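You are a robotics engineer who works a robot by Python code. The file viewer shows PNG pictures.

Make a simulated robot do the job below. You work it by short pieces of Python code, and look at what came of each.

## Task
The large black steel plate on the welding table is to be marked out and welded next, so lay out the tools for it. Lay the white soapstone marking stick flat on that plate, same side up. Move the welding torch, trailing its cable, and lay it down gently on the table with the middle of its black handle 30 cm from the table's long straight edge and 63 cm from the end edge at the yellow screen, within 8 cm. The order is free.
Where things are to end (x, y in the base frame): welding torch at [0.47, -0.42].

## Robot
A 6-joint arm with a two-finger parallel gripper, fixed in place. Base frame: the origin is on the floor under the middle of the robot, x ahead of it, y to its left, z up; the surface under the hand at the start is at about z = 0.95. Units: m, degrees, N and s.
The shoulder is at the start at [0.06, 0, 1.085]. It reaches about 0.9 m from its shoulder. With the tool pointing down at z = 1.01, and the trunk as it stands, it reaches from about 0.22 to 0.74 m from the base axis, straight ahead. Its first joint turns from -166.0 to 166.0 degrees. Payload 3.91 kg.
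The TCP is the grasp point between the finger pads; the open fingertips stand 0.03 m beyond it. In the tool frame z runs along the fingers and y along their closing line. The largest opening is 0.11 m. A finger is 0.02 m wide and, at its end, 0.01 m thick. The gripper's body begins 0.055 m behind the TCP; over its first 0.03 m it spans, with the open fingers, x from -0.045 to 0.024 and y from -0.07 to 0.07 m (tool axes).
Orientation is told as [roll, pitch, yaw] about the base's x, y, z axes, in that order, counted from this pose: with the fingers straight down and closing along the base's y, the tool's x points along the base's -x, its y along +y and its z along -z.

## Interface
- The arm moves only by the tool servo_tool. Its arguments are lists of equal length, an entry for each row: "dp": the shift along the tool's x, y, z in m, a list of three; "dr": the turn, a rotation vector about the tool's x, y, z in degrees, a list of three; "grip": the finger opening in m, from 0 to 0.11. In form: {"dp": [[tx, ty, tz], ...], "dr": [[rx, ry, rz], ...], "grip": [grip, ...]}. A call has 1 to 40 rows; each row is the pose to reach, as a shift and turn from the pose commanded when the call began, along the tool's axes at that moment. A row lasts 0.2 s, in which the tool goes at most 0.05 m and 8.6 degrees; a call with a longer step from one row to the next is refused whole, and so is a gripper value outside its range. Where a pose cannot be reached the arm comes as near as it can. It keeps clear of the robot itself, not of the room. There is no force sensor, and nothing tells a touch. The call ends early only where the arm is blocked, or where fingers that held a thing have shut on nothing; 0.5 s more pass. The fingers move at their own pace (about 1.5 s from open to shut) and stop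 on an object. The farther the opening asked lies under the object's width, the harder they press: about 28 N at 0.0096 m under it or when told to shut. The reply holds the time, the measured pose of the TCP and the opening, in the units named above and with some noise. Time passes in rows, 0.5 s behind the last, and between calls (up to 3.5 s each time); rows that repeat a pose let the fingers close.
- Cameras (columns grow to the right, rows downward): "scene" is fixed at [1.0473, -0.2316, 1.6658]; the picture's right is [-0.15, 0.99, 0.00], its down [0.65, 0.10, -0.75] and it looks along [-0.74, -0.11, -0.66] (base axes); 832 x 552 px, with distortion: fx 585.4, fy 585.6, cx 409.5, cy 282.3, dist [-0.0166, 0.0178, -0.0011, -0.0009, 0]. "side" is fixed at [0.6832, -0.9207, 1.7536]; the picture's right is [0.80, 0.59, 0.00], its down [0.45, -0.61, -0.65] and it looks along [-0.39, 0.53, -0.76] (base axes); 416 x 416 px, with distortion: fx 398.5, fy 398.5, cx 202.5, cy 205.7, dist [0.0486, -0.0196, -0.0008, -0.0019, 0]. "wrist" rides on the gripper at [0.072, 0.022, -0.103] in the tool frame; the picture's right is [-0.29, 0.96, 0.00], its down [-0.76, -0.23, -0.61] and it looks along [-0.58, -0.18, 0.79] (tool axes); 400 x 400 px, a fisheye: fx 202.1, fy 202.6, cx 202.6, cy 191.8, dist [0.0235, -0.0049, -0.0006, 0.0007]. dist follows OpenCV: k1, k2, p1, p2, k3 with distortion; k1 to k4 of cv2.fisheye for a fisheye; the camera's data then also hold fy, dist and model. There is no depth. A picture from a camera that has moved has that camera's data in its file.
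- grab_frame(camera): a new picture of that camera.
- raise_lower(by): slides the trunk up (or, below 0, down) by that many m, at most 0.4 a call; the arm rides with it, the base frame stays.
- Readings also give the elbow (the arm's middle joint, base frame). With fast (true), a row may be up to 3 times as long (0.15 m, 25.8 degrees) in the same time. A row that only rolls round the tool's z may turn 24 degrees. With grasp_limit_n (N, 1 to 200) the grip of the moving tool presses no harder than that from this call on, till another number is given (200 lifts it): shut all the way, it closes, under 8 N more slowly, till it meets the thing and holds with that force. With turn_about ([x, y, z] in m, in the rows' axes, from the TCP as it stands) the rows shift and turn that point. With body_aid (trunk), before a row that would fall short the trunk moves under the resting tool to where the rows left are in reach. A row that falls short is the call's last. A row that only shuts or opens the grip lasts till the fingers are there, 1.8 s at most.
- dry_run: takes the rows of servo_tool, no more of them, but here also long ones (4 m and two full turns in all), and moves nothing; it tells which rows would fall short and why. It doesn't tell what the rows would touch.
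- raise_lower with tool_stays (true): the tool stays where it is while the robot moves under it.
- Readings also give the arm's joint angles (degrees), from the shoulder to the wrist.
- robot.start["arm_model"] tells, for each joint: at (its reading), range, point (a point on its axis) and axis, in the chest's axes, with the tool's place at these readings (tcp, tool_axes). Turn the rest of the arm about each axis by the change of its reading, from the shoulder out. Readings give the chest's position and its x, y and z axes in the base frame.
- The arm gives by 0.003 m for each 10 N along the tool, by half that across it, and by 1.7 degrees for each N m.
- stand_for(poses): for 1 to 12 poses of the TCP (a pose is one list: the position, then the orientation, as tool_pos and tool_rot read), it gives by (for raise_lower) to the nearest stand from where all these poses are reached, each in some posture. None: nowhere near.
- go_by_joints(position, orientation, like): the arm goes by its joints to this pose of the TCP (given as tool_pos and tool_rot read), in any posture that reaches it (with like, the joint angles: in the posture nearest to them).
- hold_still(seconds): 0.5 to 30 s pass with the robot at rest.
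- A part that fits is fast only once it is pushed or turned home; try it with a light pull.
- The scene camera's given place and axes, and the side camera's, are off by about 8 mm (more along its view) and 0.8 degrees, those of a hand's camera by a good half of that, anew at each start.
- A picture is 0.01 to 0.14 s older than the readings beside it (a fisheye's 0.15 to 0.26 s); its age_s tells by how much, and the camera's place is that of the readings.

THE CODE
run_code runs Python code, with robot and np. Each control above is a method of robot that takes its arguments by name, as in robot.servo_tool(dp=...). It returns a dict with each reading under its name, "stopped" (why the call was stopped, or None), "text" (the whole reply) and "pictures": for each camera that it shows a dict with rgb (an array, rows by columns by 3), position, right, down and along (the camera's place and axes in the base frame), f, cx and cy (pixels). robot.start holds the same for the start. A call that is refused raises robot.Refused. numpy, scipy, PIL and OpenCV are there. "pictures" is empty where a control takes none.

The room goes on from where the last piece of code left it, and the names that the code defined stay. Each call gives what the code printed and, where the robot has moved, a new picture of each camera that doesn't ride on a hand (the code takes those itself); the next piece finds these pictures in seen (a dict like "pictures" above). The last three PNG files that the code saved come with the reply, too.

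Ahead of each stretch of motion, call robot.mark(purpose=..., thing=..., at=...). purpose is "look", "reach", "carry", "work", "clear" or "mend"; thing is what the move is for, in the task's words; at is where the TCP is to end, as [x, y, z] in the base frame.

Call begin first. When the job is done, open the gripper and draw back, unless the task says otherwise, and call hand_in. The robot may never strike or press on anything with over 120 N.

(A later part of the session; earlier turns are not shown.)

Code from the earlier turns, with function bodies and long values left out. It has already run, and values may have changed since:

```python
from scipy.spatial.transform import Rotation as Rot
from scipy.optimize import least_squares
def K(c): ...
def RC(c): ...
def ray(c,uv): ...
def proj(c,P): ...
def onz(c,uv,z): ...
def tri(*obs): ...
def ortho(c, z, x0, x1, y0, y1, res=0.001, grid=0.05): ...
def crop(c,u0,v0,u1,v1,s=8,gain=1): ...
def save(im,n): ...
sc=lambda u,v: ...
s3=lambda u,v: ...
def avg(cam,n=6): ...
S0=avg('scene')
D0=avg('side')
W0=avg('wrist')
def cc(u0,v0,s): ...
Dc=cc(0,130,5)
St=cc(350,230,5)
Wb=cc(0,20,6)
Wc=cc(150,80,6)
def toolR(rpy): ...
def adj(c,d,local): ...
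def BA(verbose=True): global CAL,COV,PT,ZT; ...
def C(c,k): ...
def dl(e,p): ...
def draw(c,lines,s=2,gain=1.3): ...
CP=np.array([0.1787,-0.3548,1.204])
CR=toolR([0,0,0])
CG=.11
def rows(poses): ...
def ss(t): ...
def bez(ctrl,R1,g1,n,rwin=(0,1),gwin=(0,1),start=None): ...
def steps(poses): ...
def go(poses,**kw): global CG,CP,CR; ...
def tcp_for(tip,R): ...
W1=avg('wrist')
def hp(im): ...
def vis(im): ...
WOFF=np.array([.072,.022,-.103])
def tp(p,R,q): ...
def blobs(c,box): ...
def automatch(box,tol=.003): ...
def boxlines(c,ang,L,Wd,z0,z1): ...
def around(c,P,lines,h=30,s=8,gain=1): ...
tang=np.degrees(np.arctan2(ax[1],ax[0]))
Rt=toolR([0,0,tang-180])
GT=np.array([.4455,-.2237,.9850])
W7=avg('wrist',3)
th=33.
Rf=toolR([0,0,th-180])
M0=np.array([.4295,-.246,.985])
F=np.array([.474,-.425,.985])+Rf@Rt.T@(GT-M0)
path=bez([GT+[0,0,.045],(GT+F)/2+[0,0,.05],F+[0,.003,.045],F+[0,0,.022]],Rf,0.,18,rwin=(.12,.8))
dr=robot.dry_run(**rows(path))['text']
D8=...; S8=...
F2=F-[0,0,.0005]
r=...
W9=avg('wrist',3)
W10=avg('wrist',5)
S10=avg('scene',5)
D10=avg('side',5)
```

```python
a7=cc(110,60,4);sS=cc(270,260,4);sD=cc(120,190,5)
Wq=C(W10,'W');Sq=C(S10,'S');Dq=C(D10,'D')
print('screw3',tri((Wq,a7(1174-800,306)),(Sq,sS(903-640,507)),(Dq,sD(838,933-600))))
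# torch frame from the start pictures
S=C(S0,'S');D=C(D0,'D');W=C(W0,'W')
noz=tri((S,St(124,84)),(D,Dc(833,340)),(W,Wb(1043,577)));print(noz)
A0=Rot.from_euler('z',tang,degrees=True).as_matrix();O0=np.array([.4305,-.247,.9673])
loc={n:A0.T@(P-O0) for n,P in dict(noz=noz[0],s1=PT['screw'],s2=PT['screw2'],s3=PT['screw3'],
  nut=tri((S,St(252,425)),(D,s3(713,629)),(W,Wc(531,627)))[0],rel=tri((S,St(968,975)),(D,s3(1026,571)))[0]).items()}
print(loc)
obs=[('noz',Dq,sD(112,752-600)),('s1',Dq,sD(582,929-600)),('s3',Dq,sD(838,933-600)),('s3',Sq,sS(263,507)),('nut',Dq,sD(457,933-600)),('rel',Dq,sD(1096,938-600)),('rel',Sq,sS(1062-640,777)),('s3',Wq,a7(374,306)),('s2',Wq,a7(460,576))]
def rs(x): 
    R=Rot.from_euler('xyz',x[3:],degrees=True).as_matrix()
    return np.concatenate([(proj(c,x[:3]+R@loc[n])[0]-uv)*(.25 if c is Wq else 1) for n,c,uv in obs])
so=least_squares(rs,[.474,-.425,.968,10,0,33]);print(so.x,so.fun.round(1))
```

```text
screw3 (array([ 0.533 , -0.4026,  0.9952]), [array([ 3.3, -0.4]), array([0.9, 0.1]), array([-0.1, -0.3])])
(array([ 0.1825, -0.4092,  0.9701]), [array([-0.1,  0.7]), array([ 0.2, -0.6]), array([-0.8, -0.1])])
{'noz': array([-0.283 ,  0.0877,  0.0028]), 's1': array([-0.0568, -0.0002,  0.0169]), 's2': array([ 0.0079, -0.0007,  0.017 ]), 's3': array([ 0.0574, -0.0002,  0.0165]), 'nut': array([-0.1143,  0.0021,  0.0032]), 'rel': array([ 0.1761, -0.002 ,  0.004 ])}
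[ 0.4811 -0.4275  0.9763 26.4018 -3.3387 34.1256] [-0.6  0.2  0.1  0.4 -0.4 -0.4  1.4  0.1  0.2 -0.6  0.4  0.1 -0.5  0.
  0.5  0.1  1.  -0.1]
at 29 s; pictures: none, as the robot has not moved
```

```python
bx=(.45,.9,-.55,.1,.001,.05)
save(np.vstack([np.hstack([ortho(C(S0,'S'),.965,*bx),ortho(C(D0,'D'),.965,*bx)]),np.hstack([ortho(C(S8,'S'),.98,*bx),ortho(C(D8,'D'),.98,*bx)]),np.hstack([ortho(C(S10,'S'),.98,*bx),ortho(C(D10,'D'),.98,*bx)])]),'a.png')
def cab(Sx,Dx,v0,u0):
    Sx=C(Sx,'S');Dx=C(Dx,'D');g=Sx['rgb'].mean(2);gd=Dx['rgb'].mean(2)
    dc=[]
    for u_ in range(u0,416):
        col=gd[175:310,u_];i=np.where(col<.62*np.median(col))[0]
        if len(i): dc.append((u_,175+(i.min()+i.max())/2))
    dc=np.array(dc);pf=np.polyfit(dc[:,0],dc[:,1],3);out=[]
    for v_ in range(v0,552,10):
        row=g[v_,330:700];i=np.where(row<.62*np.median(row))[0];u_=330+(i.min()+i.max())/2
        zs=np.arange(.95,1.03,.0005);P=np.array([onz(Sx,(u_,v_),z)[0] for z in zs]);q=proj(Dx,P)
        j=np.abs(np.polyval(pf,q[:,0])-q[:,1]).argmin();out.append(P[j])
    out=np.array(out);d=np.diff(out,axis=0);print(np.c_[out[1:],np.degrees(np.arctan2(d[:,1],d[:,0]))])
cab(S0,D0,440,345);cab(S8,D8,460,342);cab(S10,D10,460,342)
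save(np.hstack([crop(W0,300,200,400,400,6,1.3),crop(W1,300,150,400,350,6,1.3)]),'b.png')
```

```text
[[ 0.5652 -0.073   0.95   45.9366]
 [ 0.5791 -0.0601  0.95   42.7544]
 [ 0.5932 -0.0497  0.9505 36.403 ]
 [ 0.6063 -0.0394  0.95   38.4073]
 [ 0.6197 -0.032   0.95   28.9432]
 [ 0.6335 -0.027   0.951  19.8255]
 [ 0.6476 -0.0237  0.953  13.0017]
 [ 0.6605 -0.0208  0.9535 12.9855]
 [ 0.6738 -0.0194  0.955   5.9018]
 [ 0.6854 -0.0167  0.954  13.1781]
 [ 0.6982 -0.0172  0.9555 -2.2804]]
[[ 0.6501 -0.3164  0.99   43.852 ]
 [ 0.6626 -0.3088  0.9895 31.1439]
 [ 0.6733 -0.3005  0.9865 37.9901]
 [ 0.6857 -0.2944  0.9865 26.0915]
 [ 0.6978 -0.2897  0.9865 21.152 ]
 [ 0.7116 -0.2884  0.9895  5.4867]
 [ 0.7215 -0.2841  0.986  23.3791]
 [ 0.7318 -0.2816  0.9835 13.8086]
 [ 0.7416 -0.2797  0.98   10.8258]]
[[ 0.6538 -0.3176  0.996  37.015 ]
 [ 0.6654 -0.3083  0.9945 38.4819]
 [ 0.6768 -0.2999  0.993  36.4302]
 [ 0.6887 -0.2933  0.9925 28.8037]
 [ 0.7007 -0.2881  0.9925 23.62  ]
 [ 0.7149 -0.2867  0.9965  5.5111]
 [ 0.7256 -0.2829  0.995  19.3248]
 [ 0.7368 -0.2809  0.9945 10.4845]
 [ 0.747  -0.279   0.9925 10.6495]]
at 29 s; pictures: a.png, b.png
```

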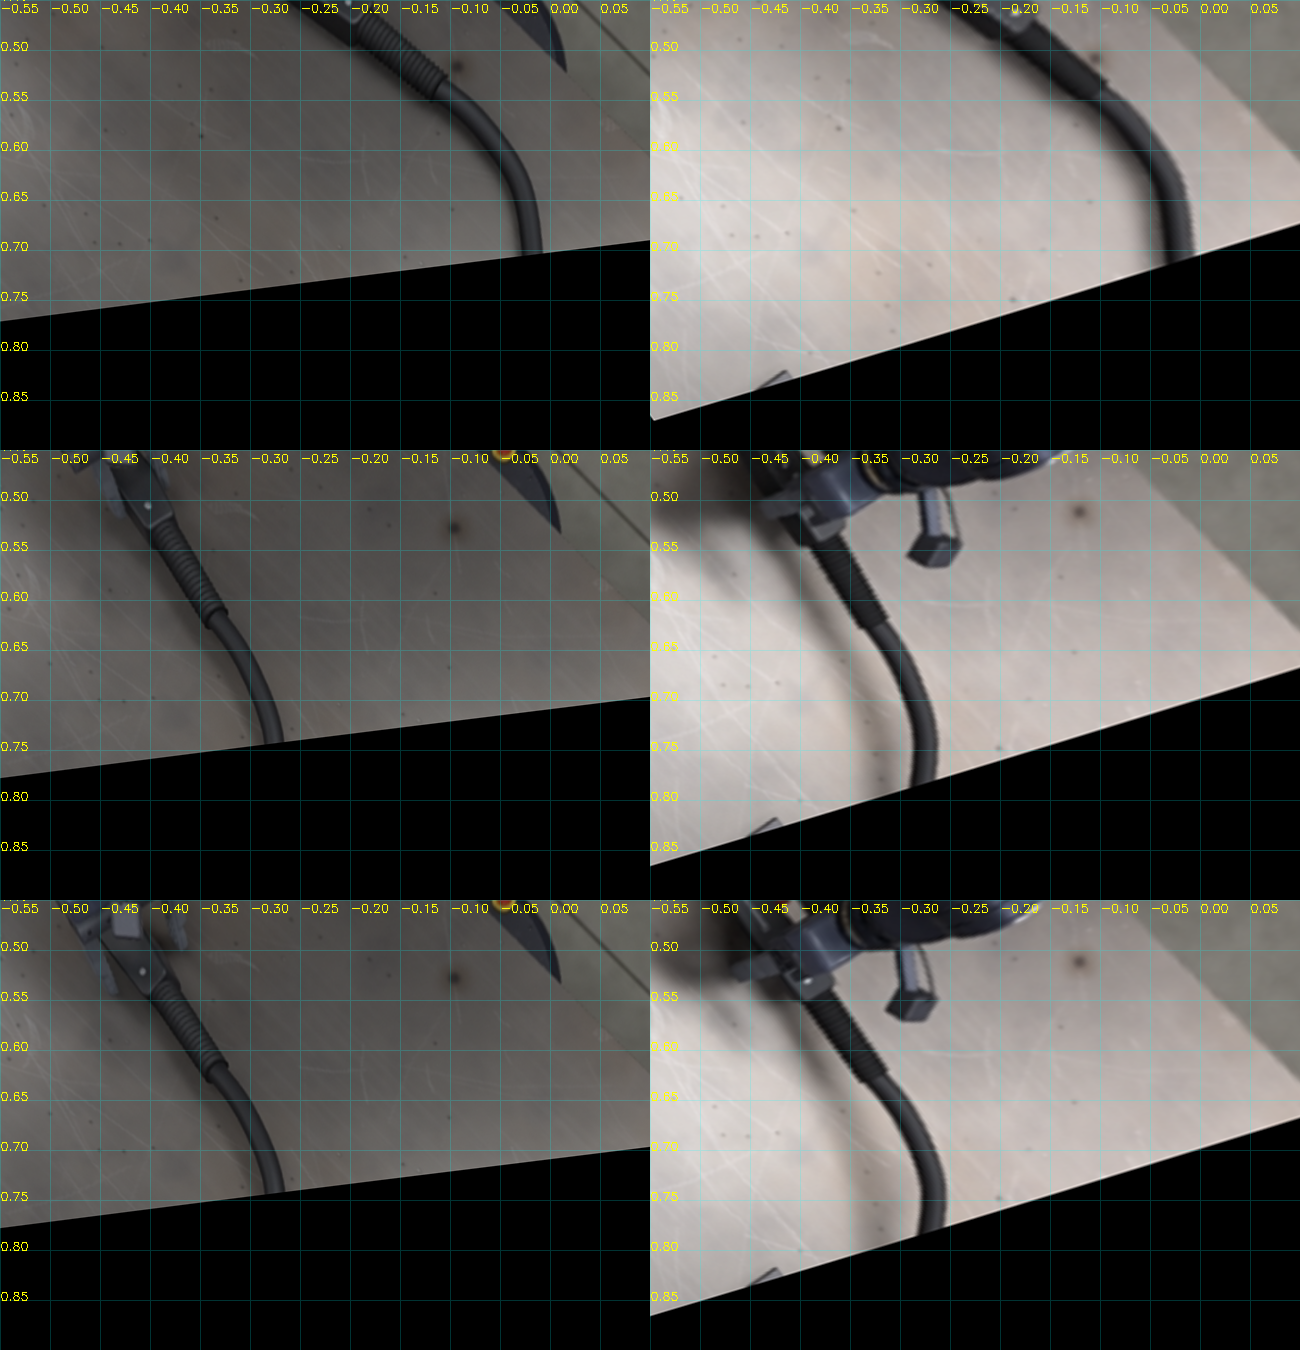

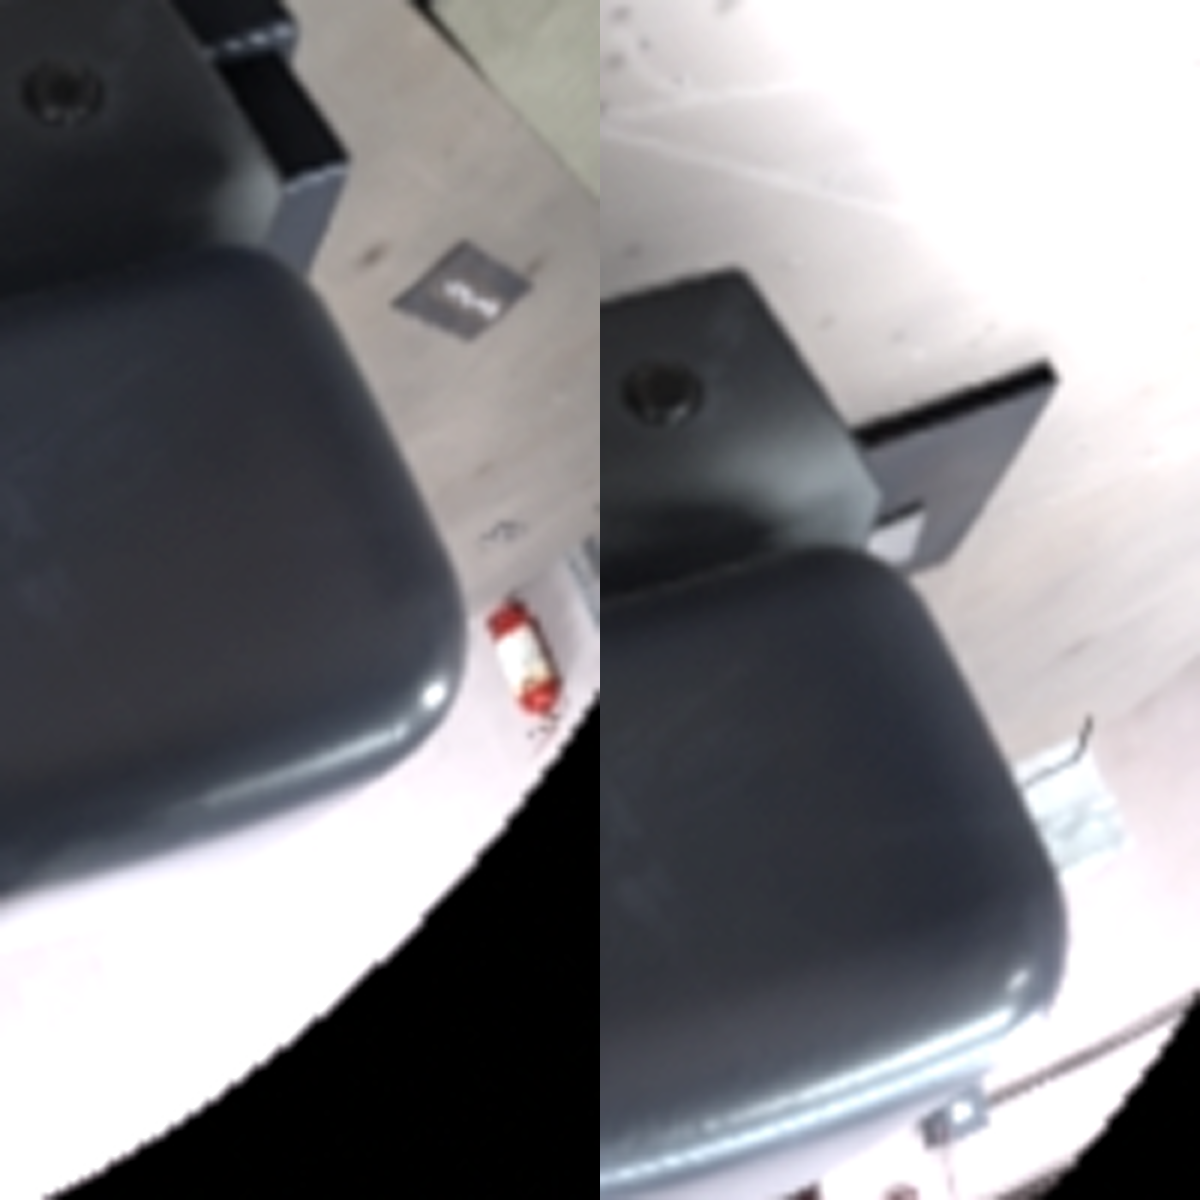

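```python
xT=so.x.copy()
Rl=A0.T@Rt;gl=A0.T@(GT-O0);print(gl)
RT=Rot.from_euler('xyz',xT[3:],degrees=True).as_matrix()
# the wrist camera gives the offset relative to the fingers best
off=np.mean([onz(Wq,uv,(xT[:3]+RT@loc[n])[2])[0]-(xT[:3]+RT@loc[n]) for n,uv in(('s3',a7(374,306)),('s2',a7(460,576)))],0);print('off',off,W10['position']-(CP+CR@WOFF))
cen=xT[:3]+off+RT@[gl[0],gl[1],0]
roll=22.
Rq=Rot.from_euler('xyz',[roll,xT[4],xT[5]],degrees=True).as_matrix()
G2=cen+Rq@[0,0,gl[2]+.004];Rg2=Rq@Rl
print(cen,G2,np.linalg.norm(G2-.205*Rg2[:,2]-[.06,0,1.085]))
path=bez([CP+(G2-CP)*[.5,.5,.75],G2],Rg2,.06,7,gwin=(0,.8))
corn=np.array([cen+RT@[0,a*.021,b*.0167] for a in(-1,1) for b in(-1,1)])
for p,R,g in [(CP,CR,CG)]+path:
    y=((corn-p)@R)[:,1]
    print('gaps',round(g/2+y.min(),4),round(g/2-y.max(),4),'tip z',min(tp(p,R,[a,(g+.005)/2+.01,.03])[2] for a in(-.01,.01)).round(4))
print(steps(path),robot.dry_run(**rows(path))['text'])
```

```text
[0.0275 0.0033 0.0177]
off [-0.0006  0.0017  0.    ] [-0.0001 -0.0017  0.0003]
[ 0.5015 -0.4081  0.9793] [ 0.5051 -0.4155  0.9994] 0.6897950713050784
gaps 0.014 0.0086 tip z 0.9545
gaps 0.0123 0.0078 tip z 0.9547
gaps 0.0104 0.0078 tip z 0.955
gaps 0.0088 0.008 tip z 0.9554
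gaps 0.0079 0.0079 tip z 0.9555
gaps 0.0074 0.0076 tip z 0.9555
gaps 0.0074 0.0075 tip z 0.9554
gaps 0.0078 0.0078 tip z 0.9552
(np.float64(0.004171785593449217), np.float64(4.74803776999129)) every row is in reach
at 29 s; pictures: scene, side
```

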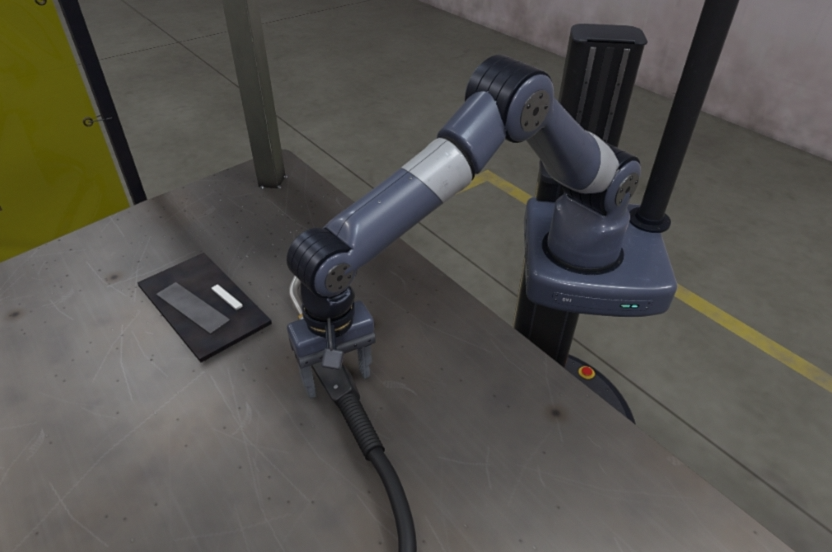

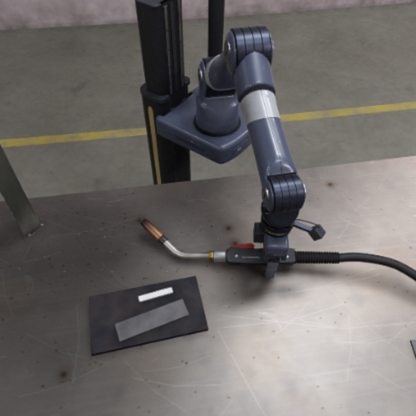

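```python
robot.mark(purpose='mend',thing='welding torch',at=G2.round(4).tolist())
r=go(path+[(G2,Rg2,0.)])
W11=avg('wrist',4);S11=avg('scene',4);D11=avg('side',4)
save(np.hstack([crop(W7,110,60,310,260,4,1.5),crop(W11,110,60,310,260,4,1.5)]),'a.png')
save(crop(D11,120,190,416,310,5,1.4),'b.png')
save(crop(S11,240,240,430,552,4,1.6),'c.png')
```

```text
time: 32.2
tool_pos: [0.5056, -0.4147, 0.9975]
tool_rot: [-22.3, 3.3, -145.6]
opening: 0.0411
joint angles: [45.3, 75.4, 0.0, 12.5, 7.6, 113.4, 101.3]
elbow: [0.3017, -0.2427, 1.2058]
joints allow a turn about the tool's z of: [70.0, -270.0]
trunk travel left (down, up): [-0.525, 0.065]
chest position: [0.0014, -0.0018, 1.085]
chest axes: [[1.0, 0.0, -0.001], [0.0, 1.0, 0.0008], [0.001, -0.0008, 1.0]]
stopped None cmd [ 0.5051 -0.4155  0.9994] err [ 0.0005  0.0008 -0.0019]
at 32 s; pictures: scene, side, a.png, b.png, c.png
```

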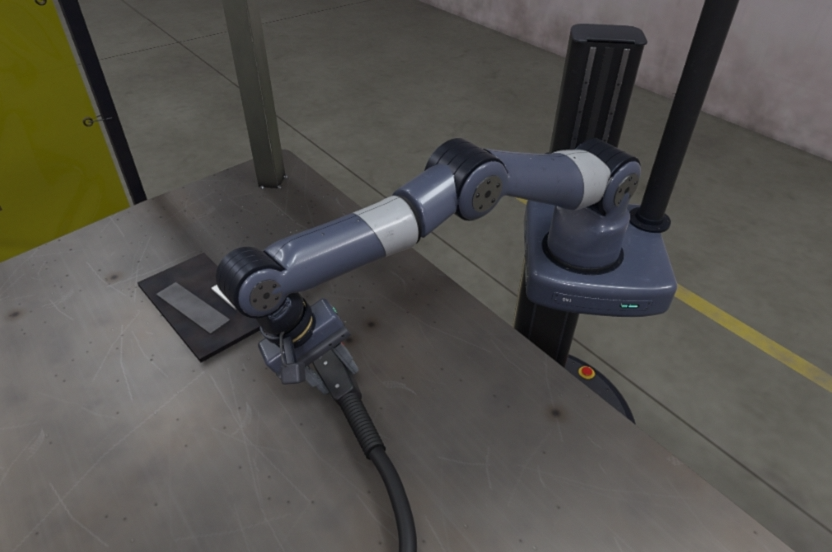

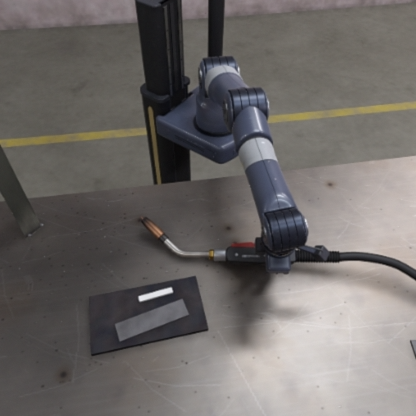

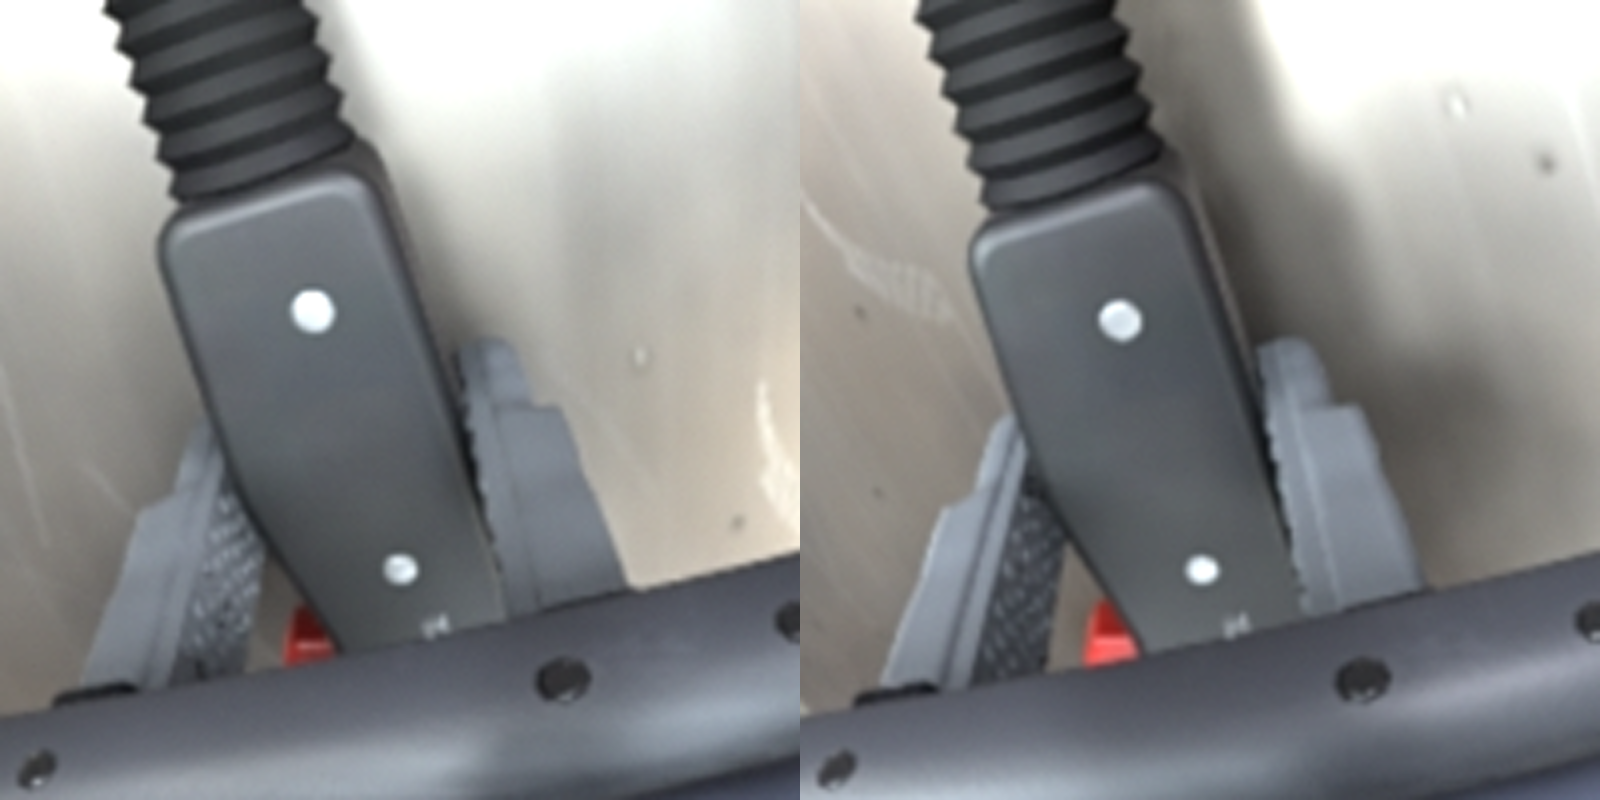

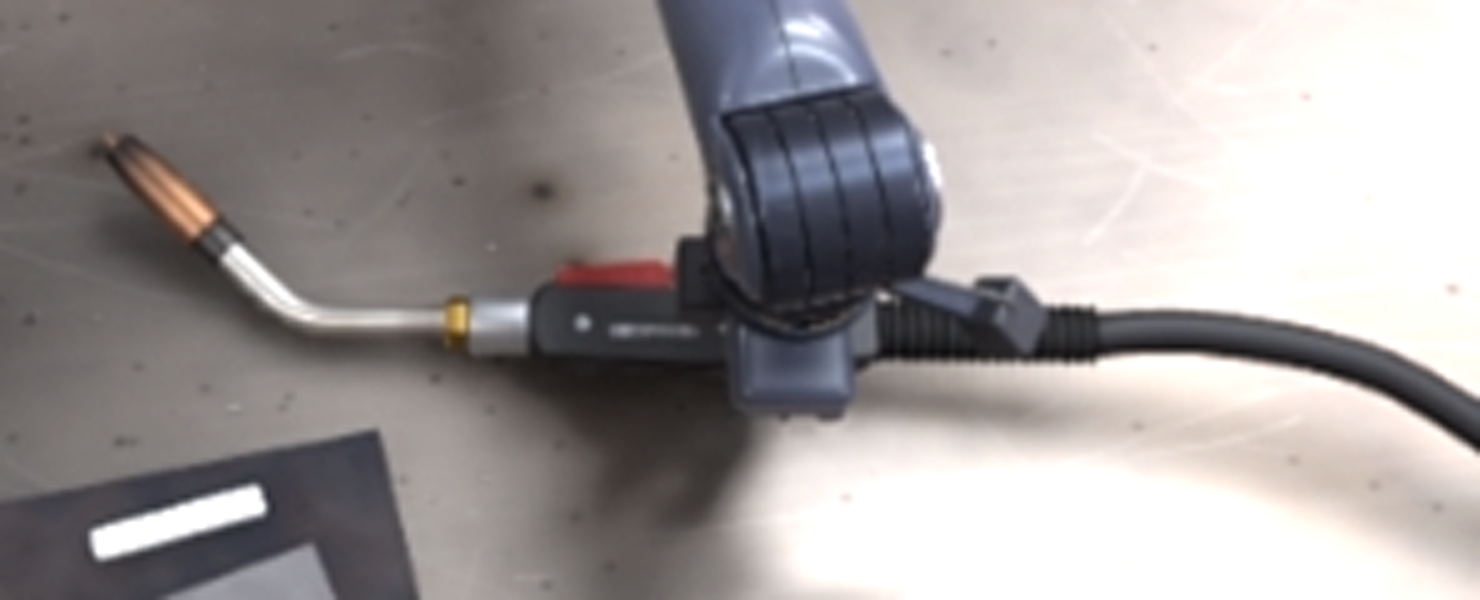

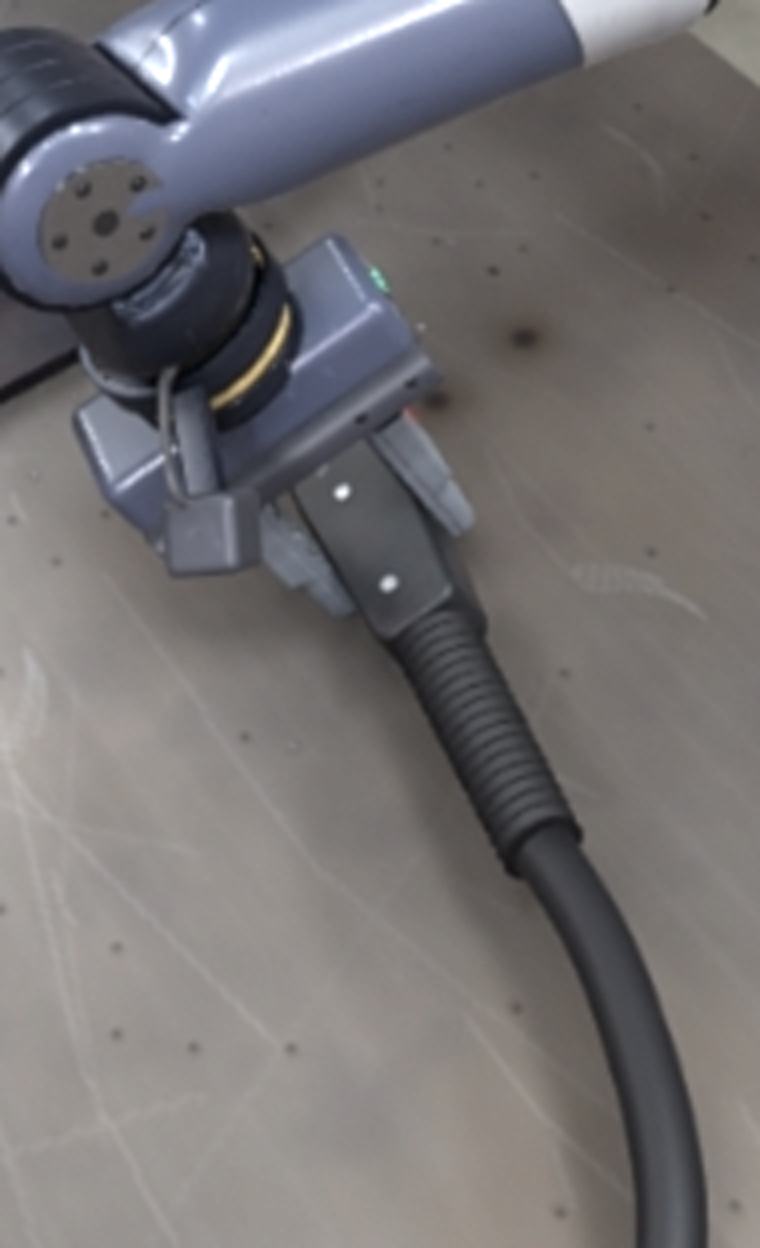

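```python
def cent(c,uv,h=9):
    u0,v0=np.round(uv).astype(int);g=c['rgb'][v0-h:v0+h+1,u0-h:u0+h+1].mean(2)
    w=np.clip((g-np.median(g)-20)/30,0,1);yy,xx=np.mgrid[-h:h+1,-h:h+1]
    return np.array([u0+(w*xx).sum()/w.sum(),v0+(w*yy).sum()/w.sum()]),np.sqrt(w.sum()/np.pi)
W7c=C(W7,'W')
for Wx,a,b in((W7,a7(313,311),a7(400,570)),(W11,a7(320,320),a7(402,570))):
    (ua,ra),(ub,rb)=cent(Wx,a),cent(Wx,b);P=onz(W7c,[ua,ub],.984);print(P,np.linalg.norm(P[0]-P[1]),ra,rb)
c11=cc(240,240,4)
for a,b in((a7(320,320),c11(388,583)),(a7(402,570),c11(342,491))):
    P=tri((C(W11,'W'),a),(C(S11,'S'),b));print(P,CR.T@(P[0]-CP))
th=48.
Rf2=toolR([0,0,th-180])
F3=np.array([.449,-.406,.9875])+Rf2@Rt.T@(GT-M0);print(F3)
path=bez([CP+[-.008,.008,.016],F3+[0,0,.03],F3+[0,0,.012],F3],Rf2,0.,18,rwin=(0,.7))
print(steps(path),robot.dry_run(**rows(path))['text'])
```

```text
[[ 0.4687 -0.2009  0.984 ]
 [ 0.4367 -0.2387  0.984 ]] 0.049549318183393004 5.325875292896831 3.9101770888748013
[[ 0.4681 -0.2025  0.984 ]
 [ 0.4367 -0.239   0.984 ]] 0.04817342266213929 5.12795606214545 3.848638725196966
(array([ 0.5337, -0.4014,  0.9994]), [array([ 0.4, -0.6]), array([ 0.1, -0.3])]) [0.0314 0.0047 0.    ]
(array([ 0.4944, -0.4272,  0.9981]), [array([-0. ,  0.4]), array([0.1, 0.2])]) [-0.0155  0.0036 -0.001 ]
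[ 0.4659 -0.3844  0.9875]
(np.float64(0.006489147920513403), np.float64(3.0656908951751682)) every row is in reach
at 32 s; pictures: scene, side
```

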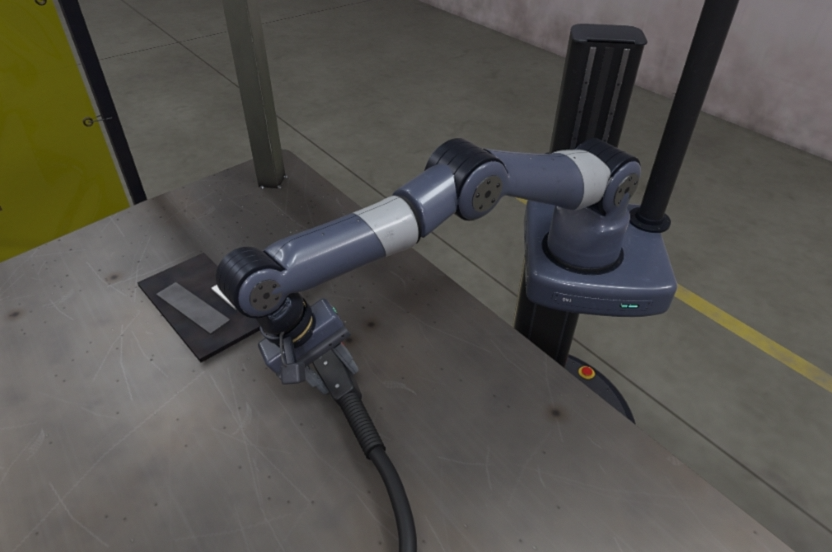

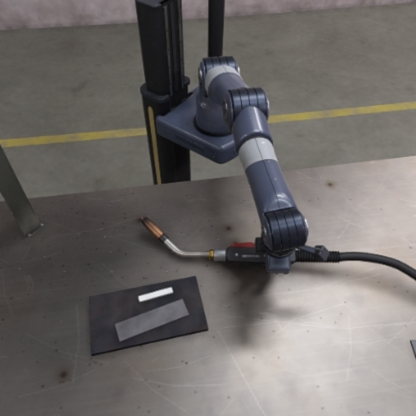

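```python
F3[2]=.987
path=bez([CP+[-.008,.008,.016],F3+[0,0,.03],F3+[0,0,.012],F3],Rf2,0.,16,rwin=(0,.7))
robot.mark(purpose='mend',thing='welding torch',at=F3.round(4).tolist())
r=go(path)
W12=avg('wrist',3);S12=avg('scene',3);D12=avg('side',3)
save(np.hstack([crop(W11,110,60,310,260,4,1.5),crop(W12,110,60,310,260,4,1.5)]),'a.png')
save(crop(D12,80,170,416,380,4,1.3),'b.png')
save(crop(S12,120,220,680,552,2.5,1.4),'c.png')
```

```text
time: 35.8
tool_pos: [0.4661, -0.3845, 0.9888]
tool_rot: [-0.3, -0.2, -132.1]
opening: 0.0408
joint angles: [43.3, 49.5, 0.0, 61.8, -0.3, 69.0, 88.9]
elbow: [0.2471, -0.1765, 1.3428]
joints allow a turn about the tool's z of: [80.0, -260.0]
trunk travel left (down, up): [-0.525, 0.065]
chest position: [0.0014, -0.0015, 1.085]
chest axes: [[1.0, 0.0, -0.0011], [0.0, 1.0, 0.0006], [0.0011, -0.0006, 1.0]]
stopped None cmd [ 0.4659 -0.3844  0.987 ] err [ 0.0002 -0.0001  0.0018]
at 36 s; pictures: scene, side, a.png, b.png, c.png
```

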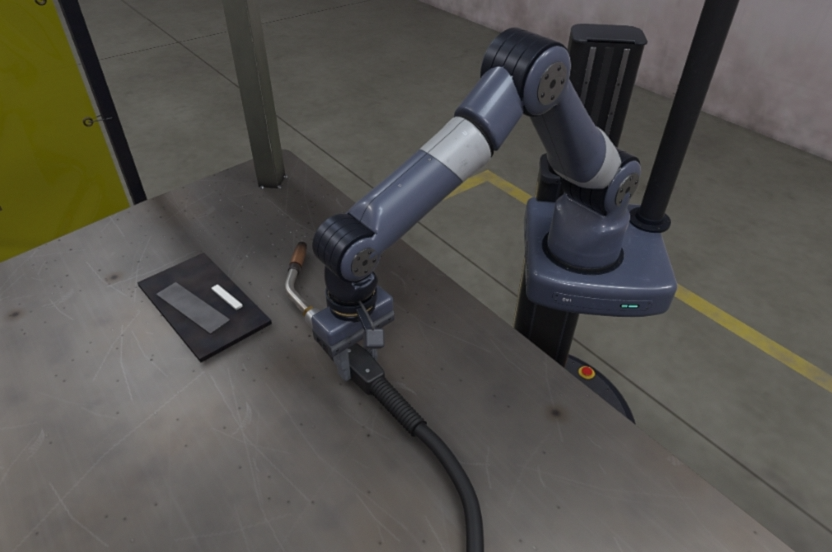

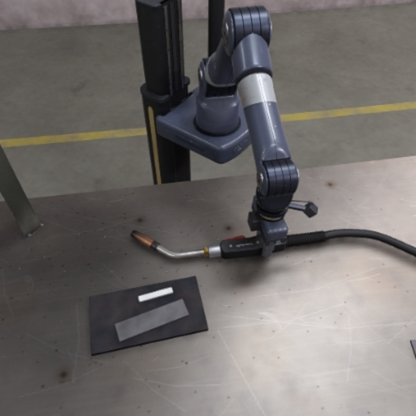

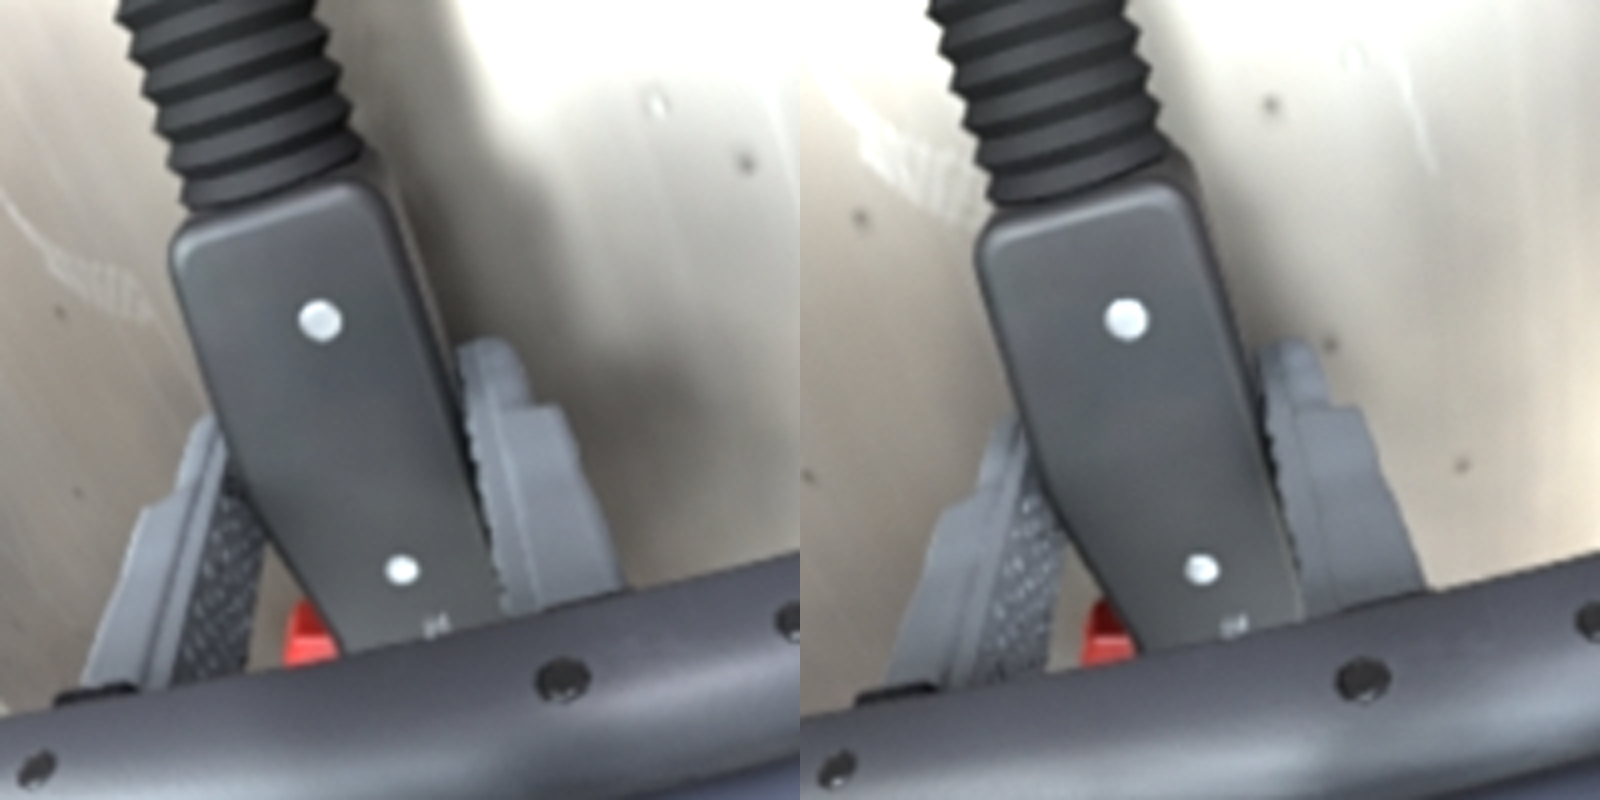

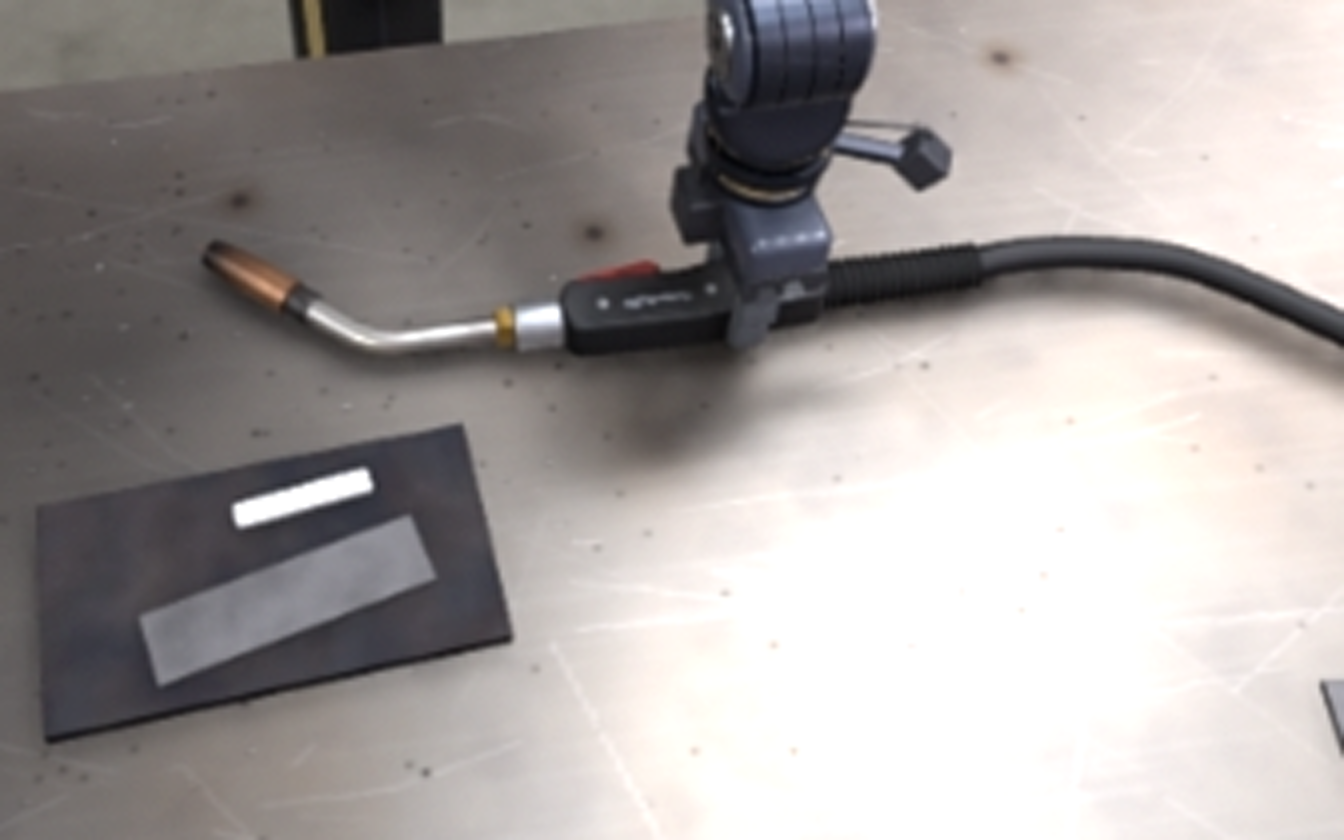

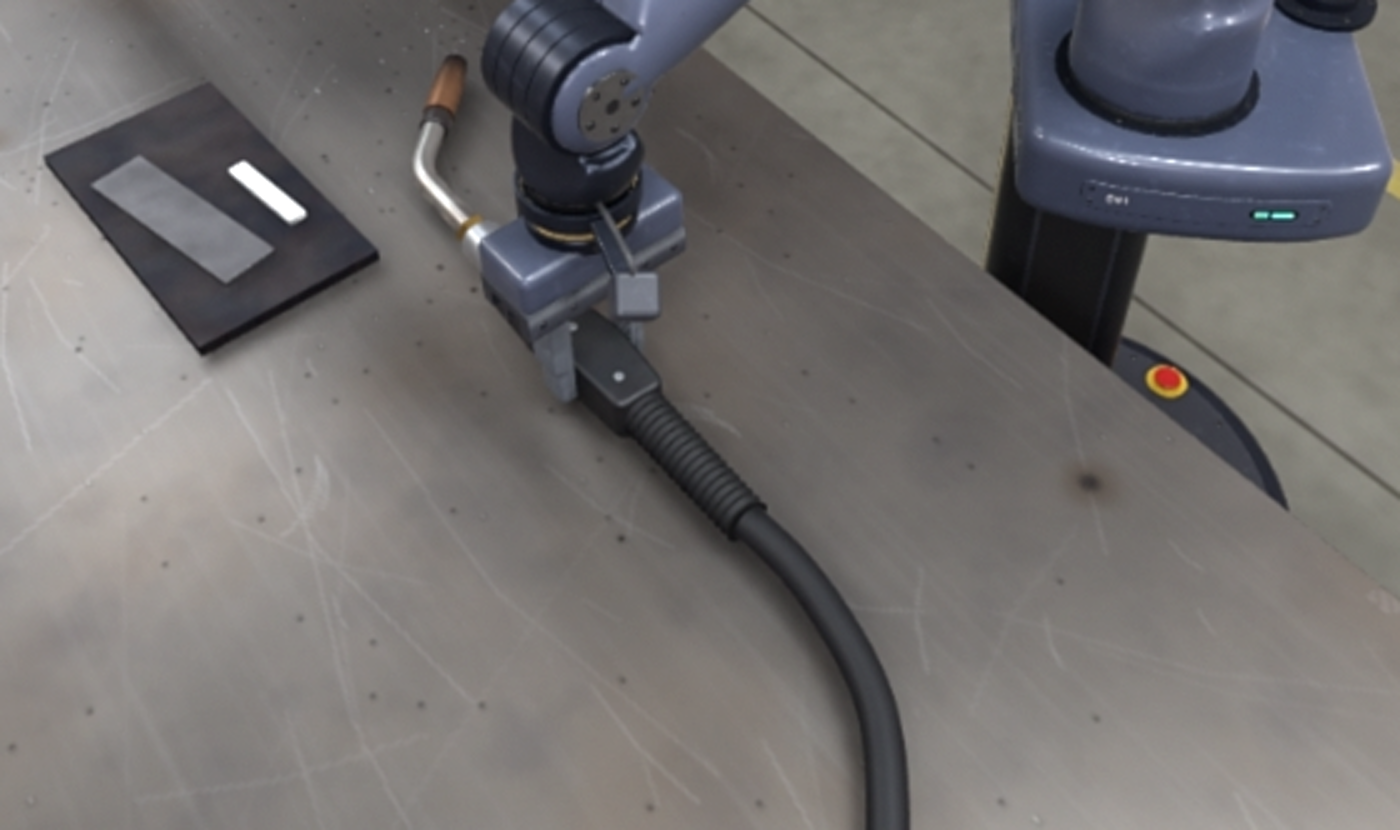

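```python
cab(S12,D12,445,330)
robot.mark(purpose='clear',thing='welding torch',at=F3.round(4).tolist())
r=go([(CP,CR,.075)])
W13=avg('wrist',3);S13=avg('scene',3);D13=avg('side',3)
save(np.hstack([crop(W12,110,60,310,260,4,1.5),crop(W13,110,60,310,260,4,1.5)]),'a.png')
save(crop(D13,80,170,416,380,4,1.3),'b.png')
```

```text
[[ 0.6069 -0.2491  0.969  67.8856]
 [ 0.616  -0.2395  0.9615 46.6949]
 [ 0.6256 -0.2299  0.955  44.9317]
 [ 0.636  -0.2211  0.95   40.2158]
 [ 0.6491 -0.2139  0.95   28.7952]
 [ 0.6622 -0.2088  0.95   21.5649]
 [ 0.676  -0.2051  0.952  14.8549]
 [ 0.6904 -0.2028  0.9555  8.9667]
 [ 0.7044 -0.2018  0.959   4.0164]
 [ 0.7166 -0.2001  0.9595  7.9535]]
time: 36.5
tool_pos: [0.4673, -0.3834, 0.9863]
tool_rot: [0.0, 0.1, -132.1]
opening: 0.075
joint angles: [43.4, 49.4, 0.0, 62.2, 0.1, 68.4, 88.6]
elbow: [0.2461, -0.176, 1.3452]
joints allow a turn about the tool's z of: [80.0, -260.0]
trunk travel left (down, up): [-0.525, 0.065]
chest position: [0.0016, -0.0001, 1.0843]
chest axes: [[1.0, -0.0001, -0.0007], [0.0001, 1.0, 0.0005], [0.0007, -0.0005, 1.0]]
stopped None cmd [ 0.4659 -0.3844  0.987 ] err [ 0.0014  0.001  -0.0007]
at 37 s; pictures: scene, side, a.png, b.png
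```

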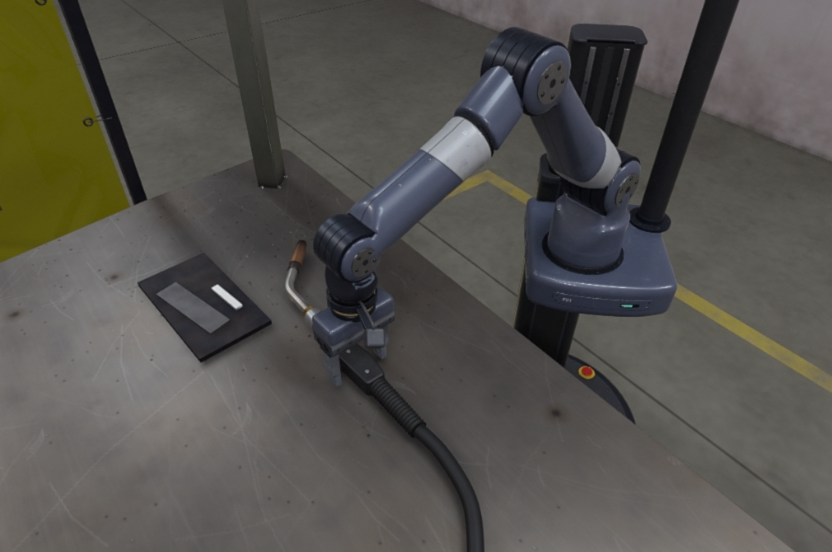

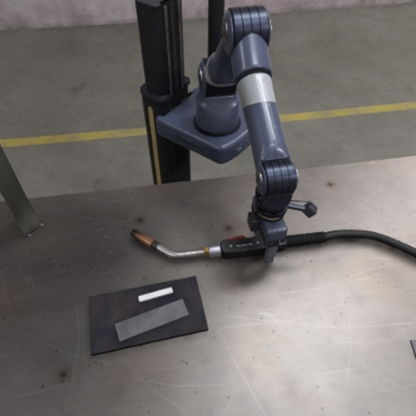

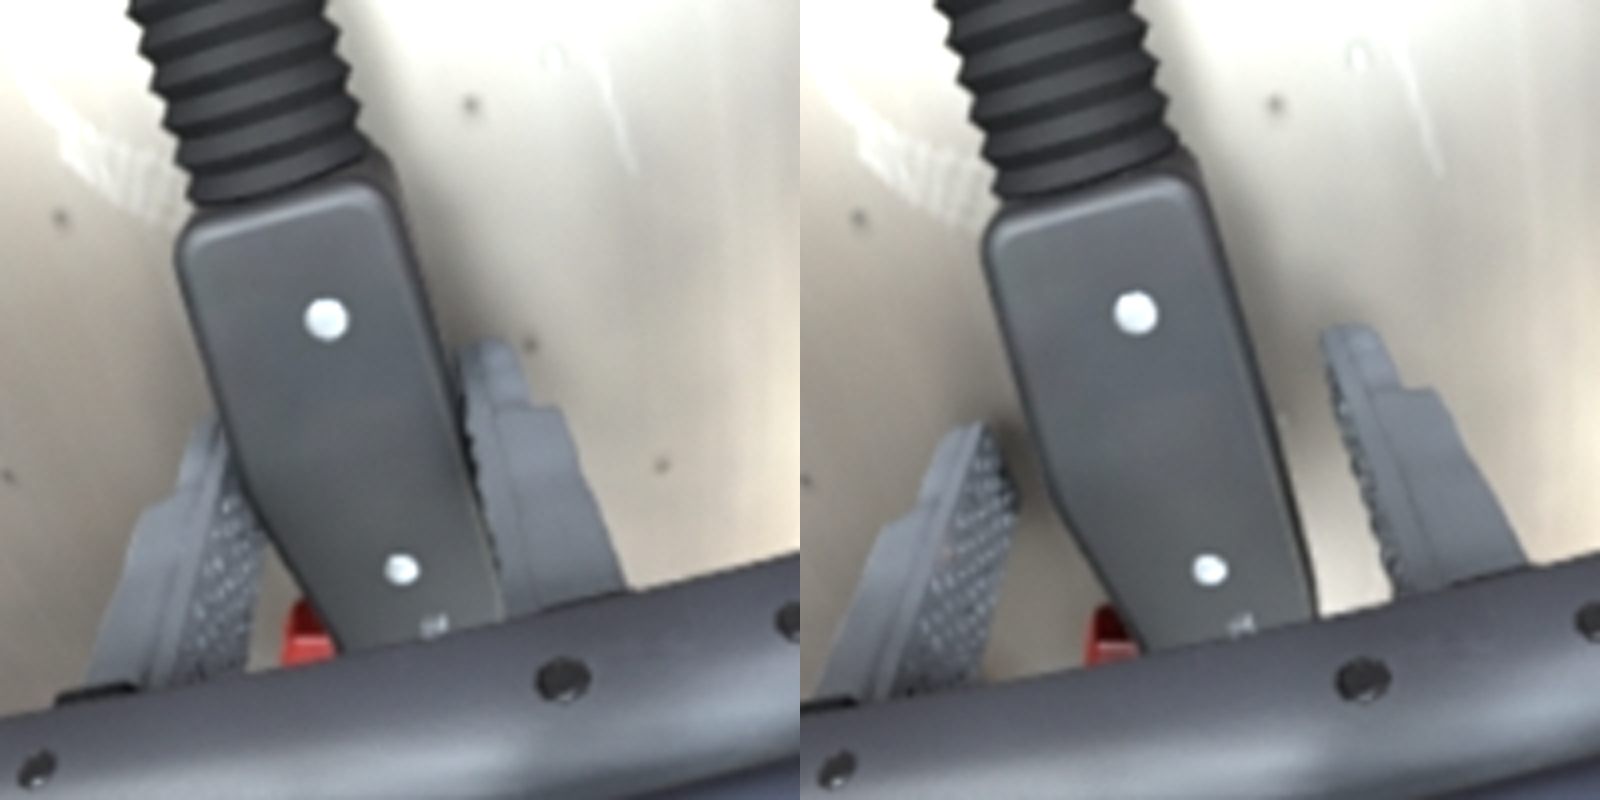

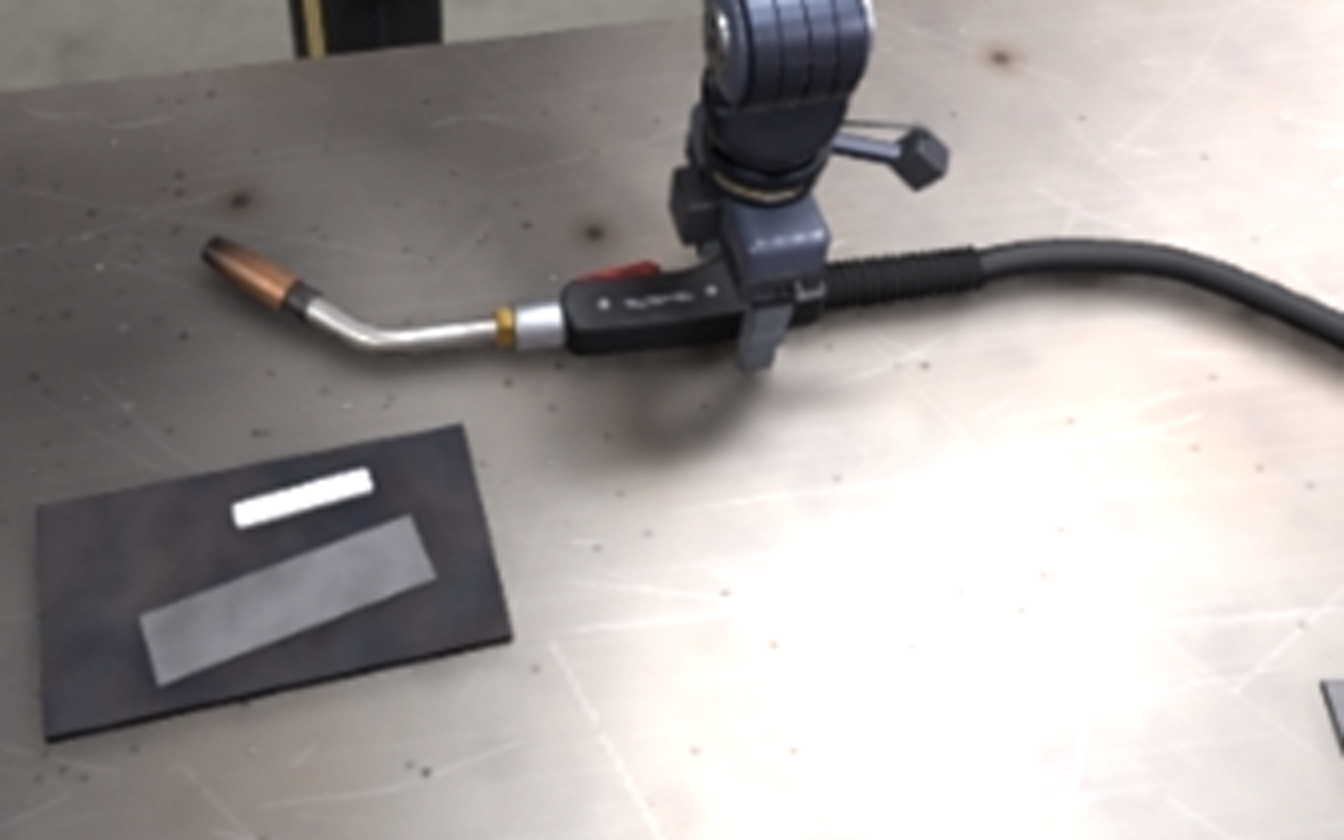

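```python
W14=avg('wrist',3)
a=cent(W13,a7(336,312))[0];b=cent(W14,a7(336,312),12)[0];print(a,b)
if np.linalg.norm(a-b)<4:
    E=CP+[-.03,.03,.15]
    robot.mark(purpose='clear',thing='welding torch',at=E.round(4).tolist())
    r=go(bez([CP+[0,0,.06],CP+[0,0,.11],E],CR,.11,9,gwin=(.3,.9)))
W15=avg('wrist',3);S15=avg('scene',4);D15=avg('side',4)
save(crop(D15,80,170,416,380,4,1.3),'a.png')
save(crop(S15,120,220,460,460,4,1.4),'b.png')
save(crop(W15,0,0,400,400,3),'c.png')
```

```text
[193.5243 137.6892] [193.5281 137.6856]
time: 38.7
tool_pos: [0.4353, -0.3537, 1.1368]
tool_rot: [0.1, 0.1, -132.1]
opening: 0.1091
joint angles: [43.3, 34.8, 0.0, 60.1, 0.1, 85.1, 88.7]
elbow: [0.1934, -0.1276, 1.4053]
joints allow a turn about the tool's z of: [80.0, -260.0]
trunk travel left (down, up): [-0.525, 0.065]
chest position: [0.0015, 0.0001, 1.0843]
chest axes: [[1.0, 0.0, -0.0006], [0.0, 1.0, 0.0004], [0.0006, -0.0004, 1.0]]
stopped None cmd [ 0.4359 -0.3544  1.137 ] err [-0.0006  0.0007 -0.0002]
at 39 s; pictures: scene, side, a.png, b.png, c.png
```

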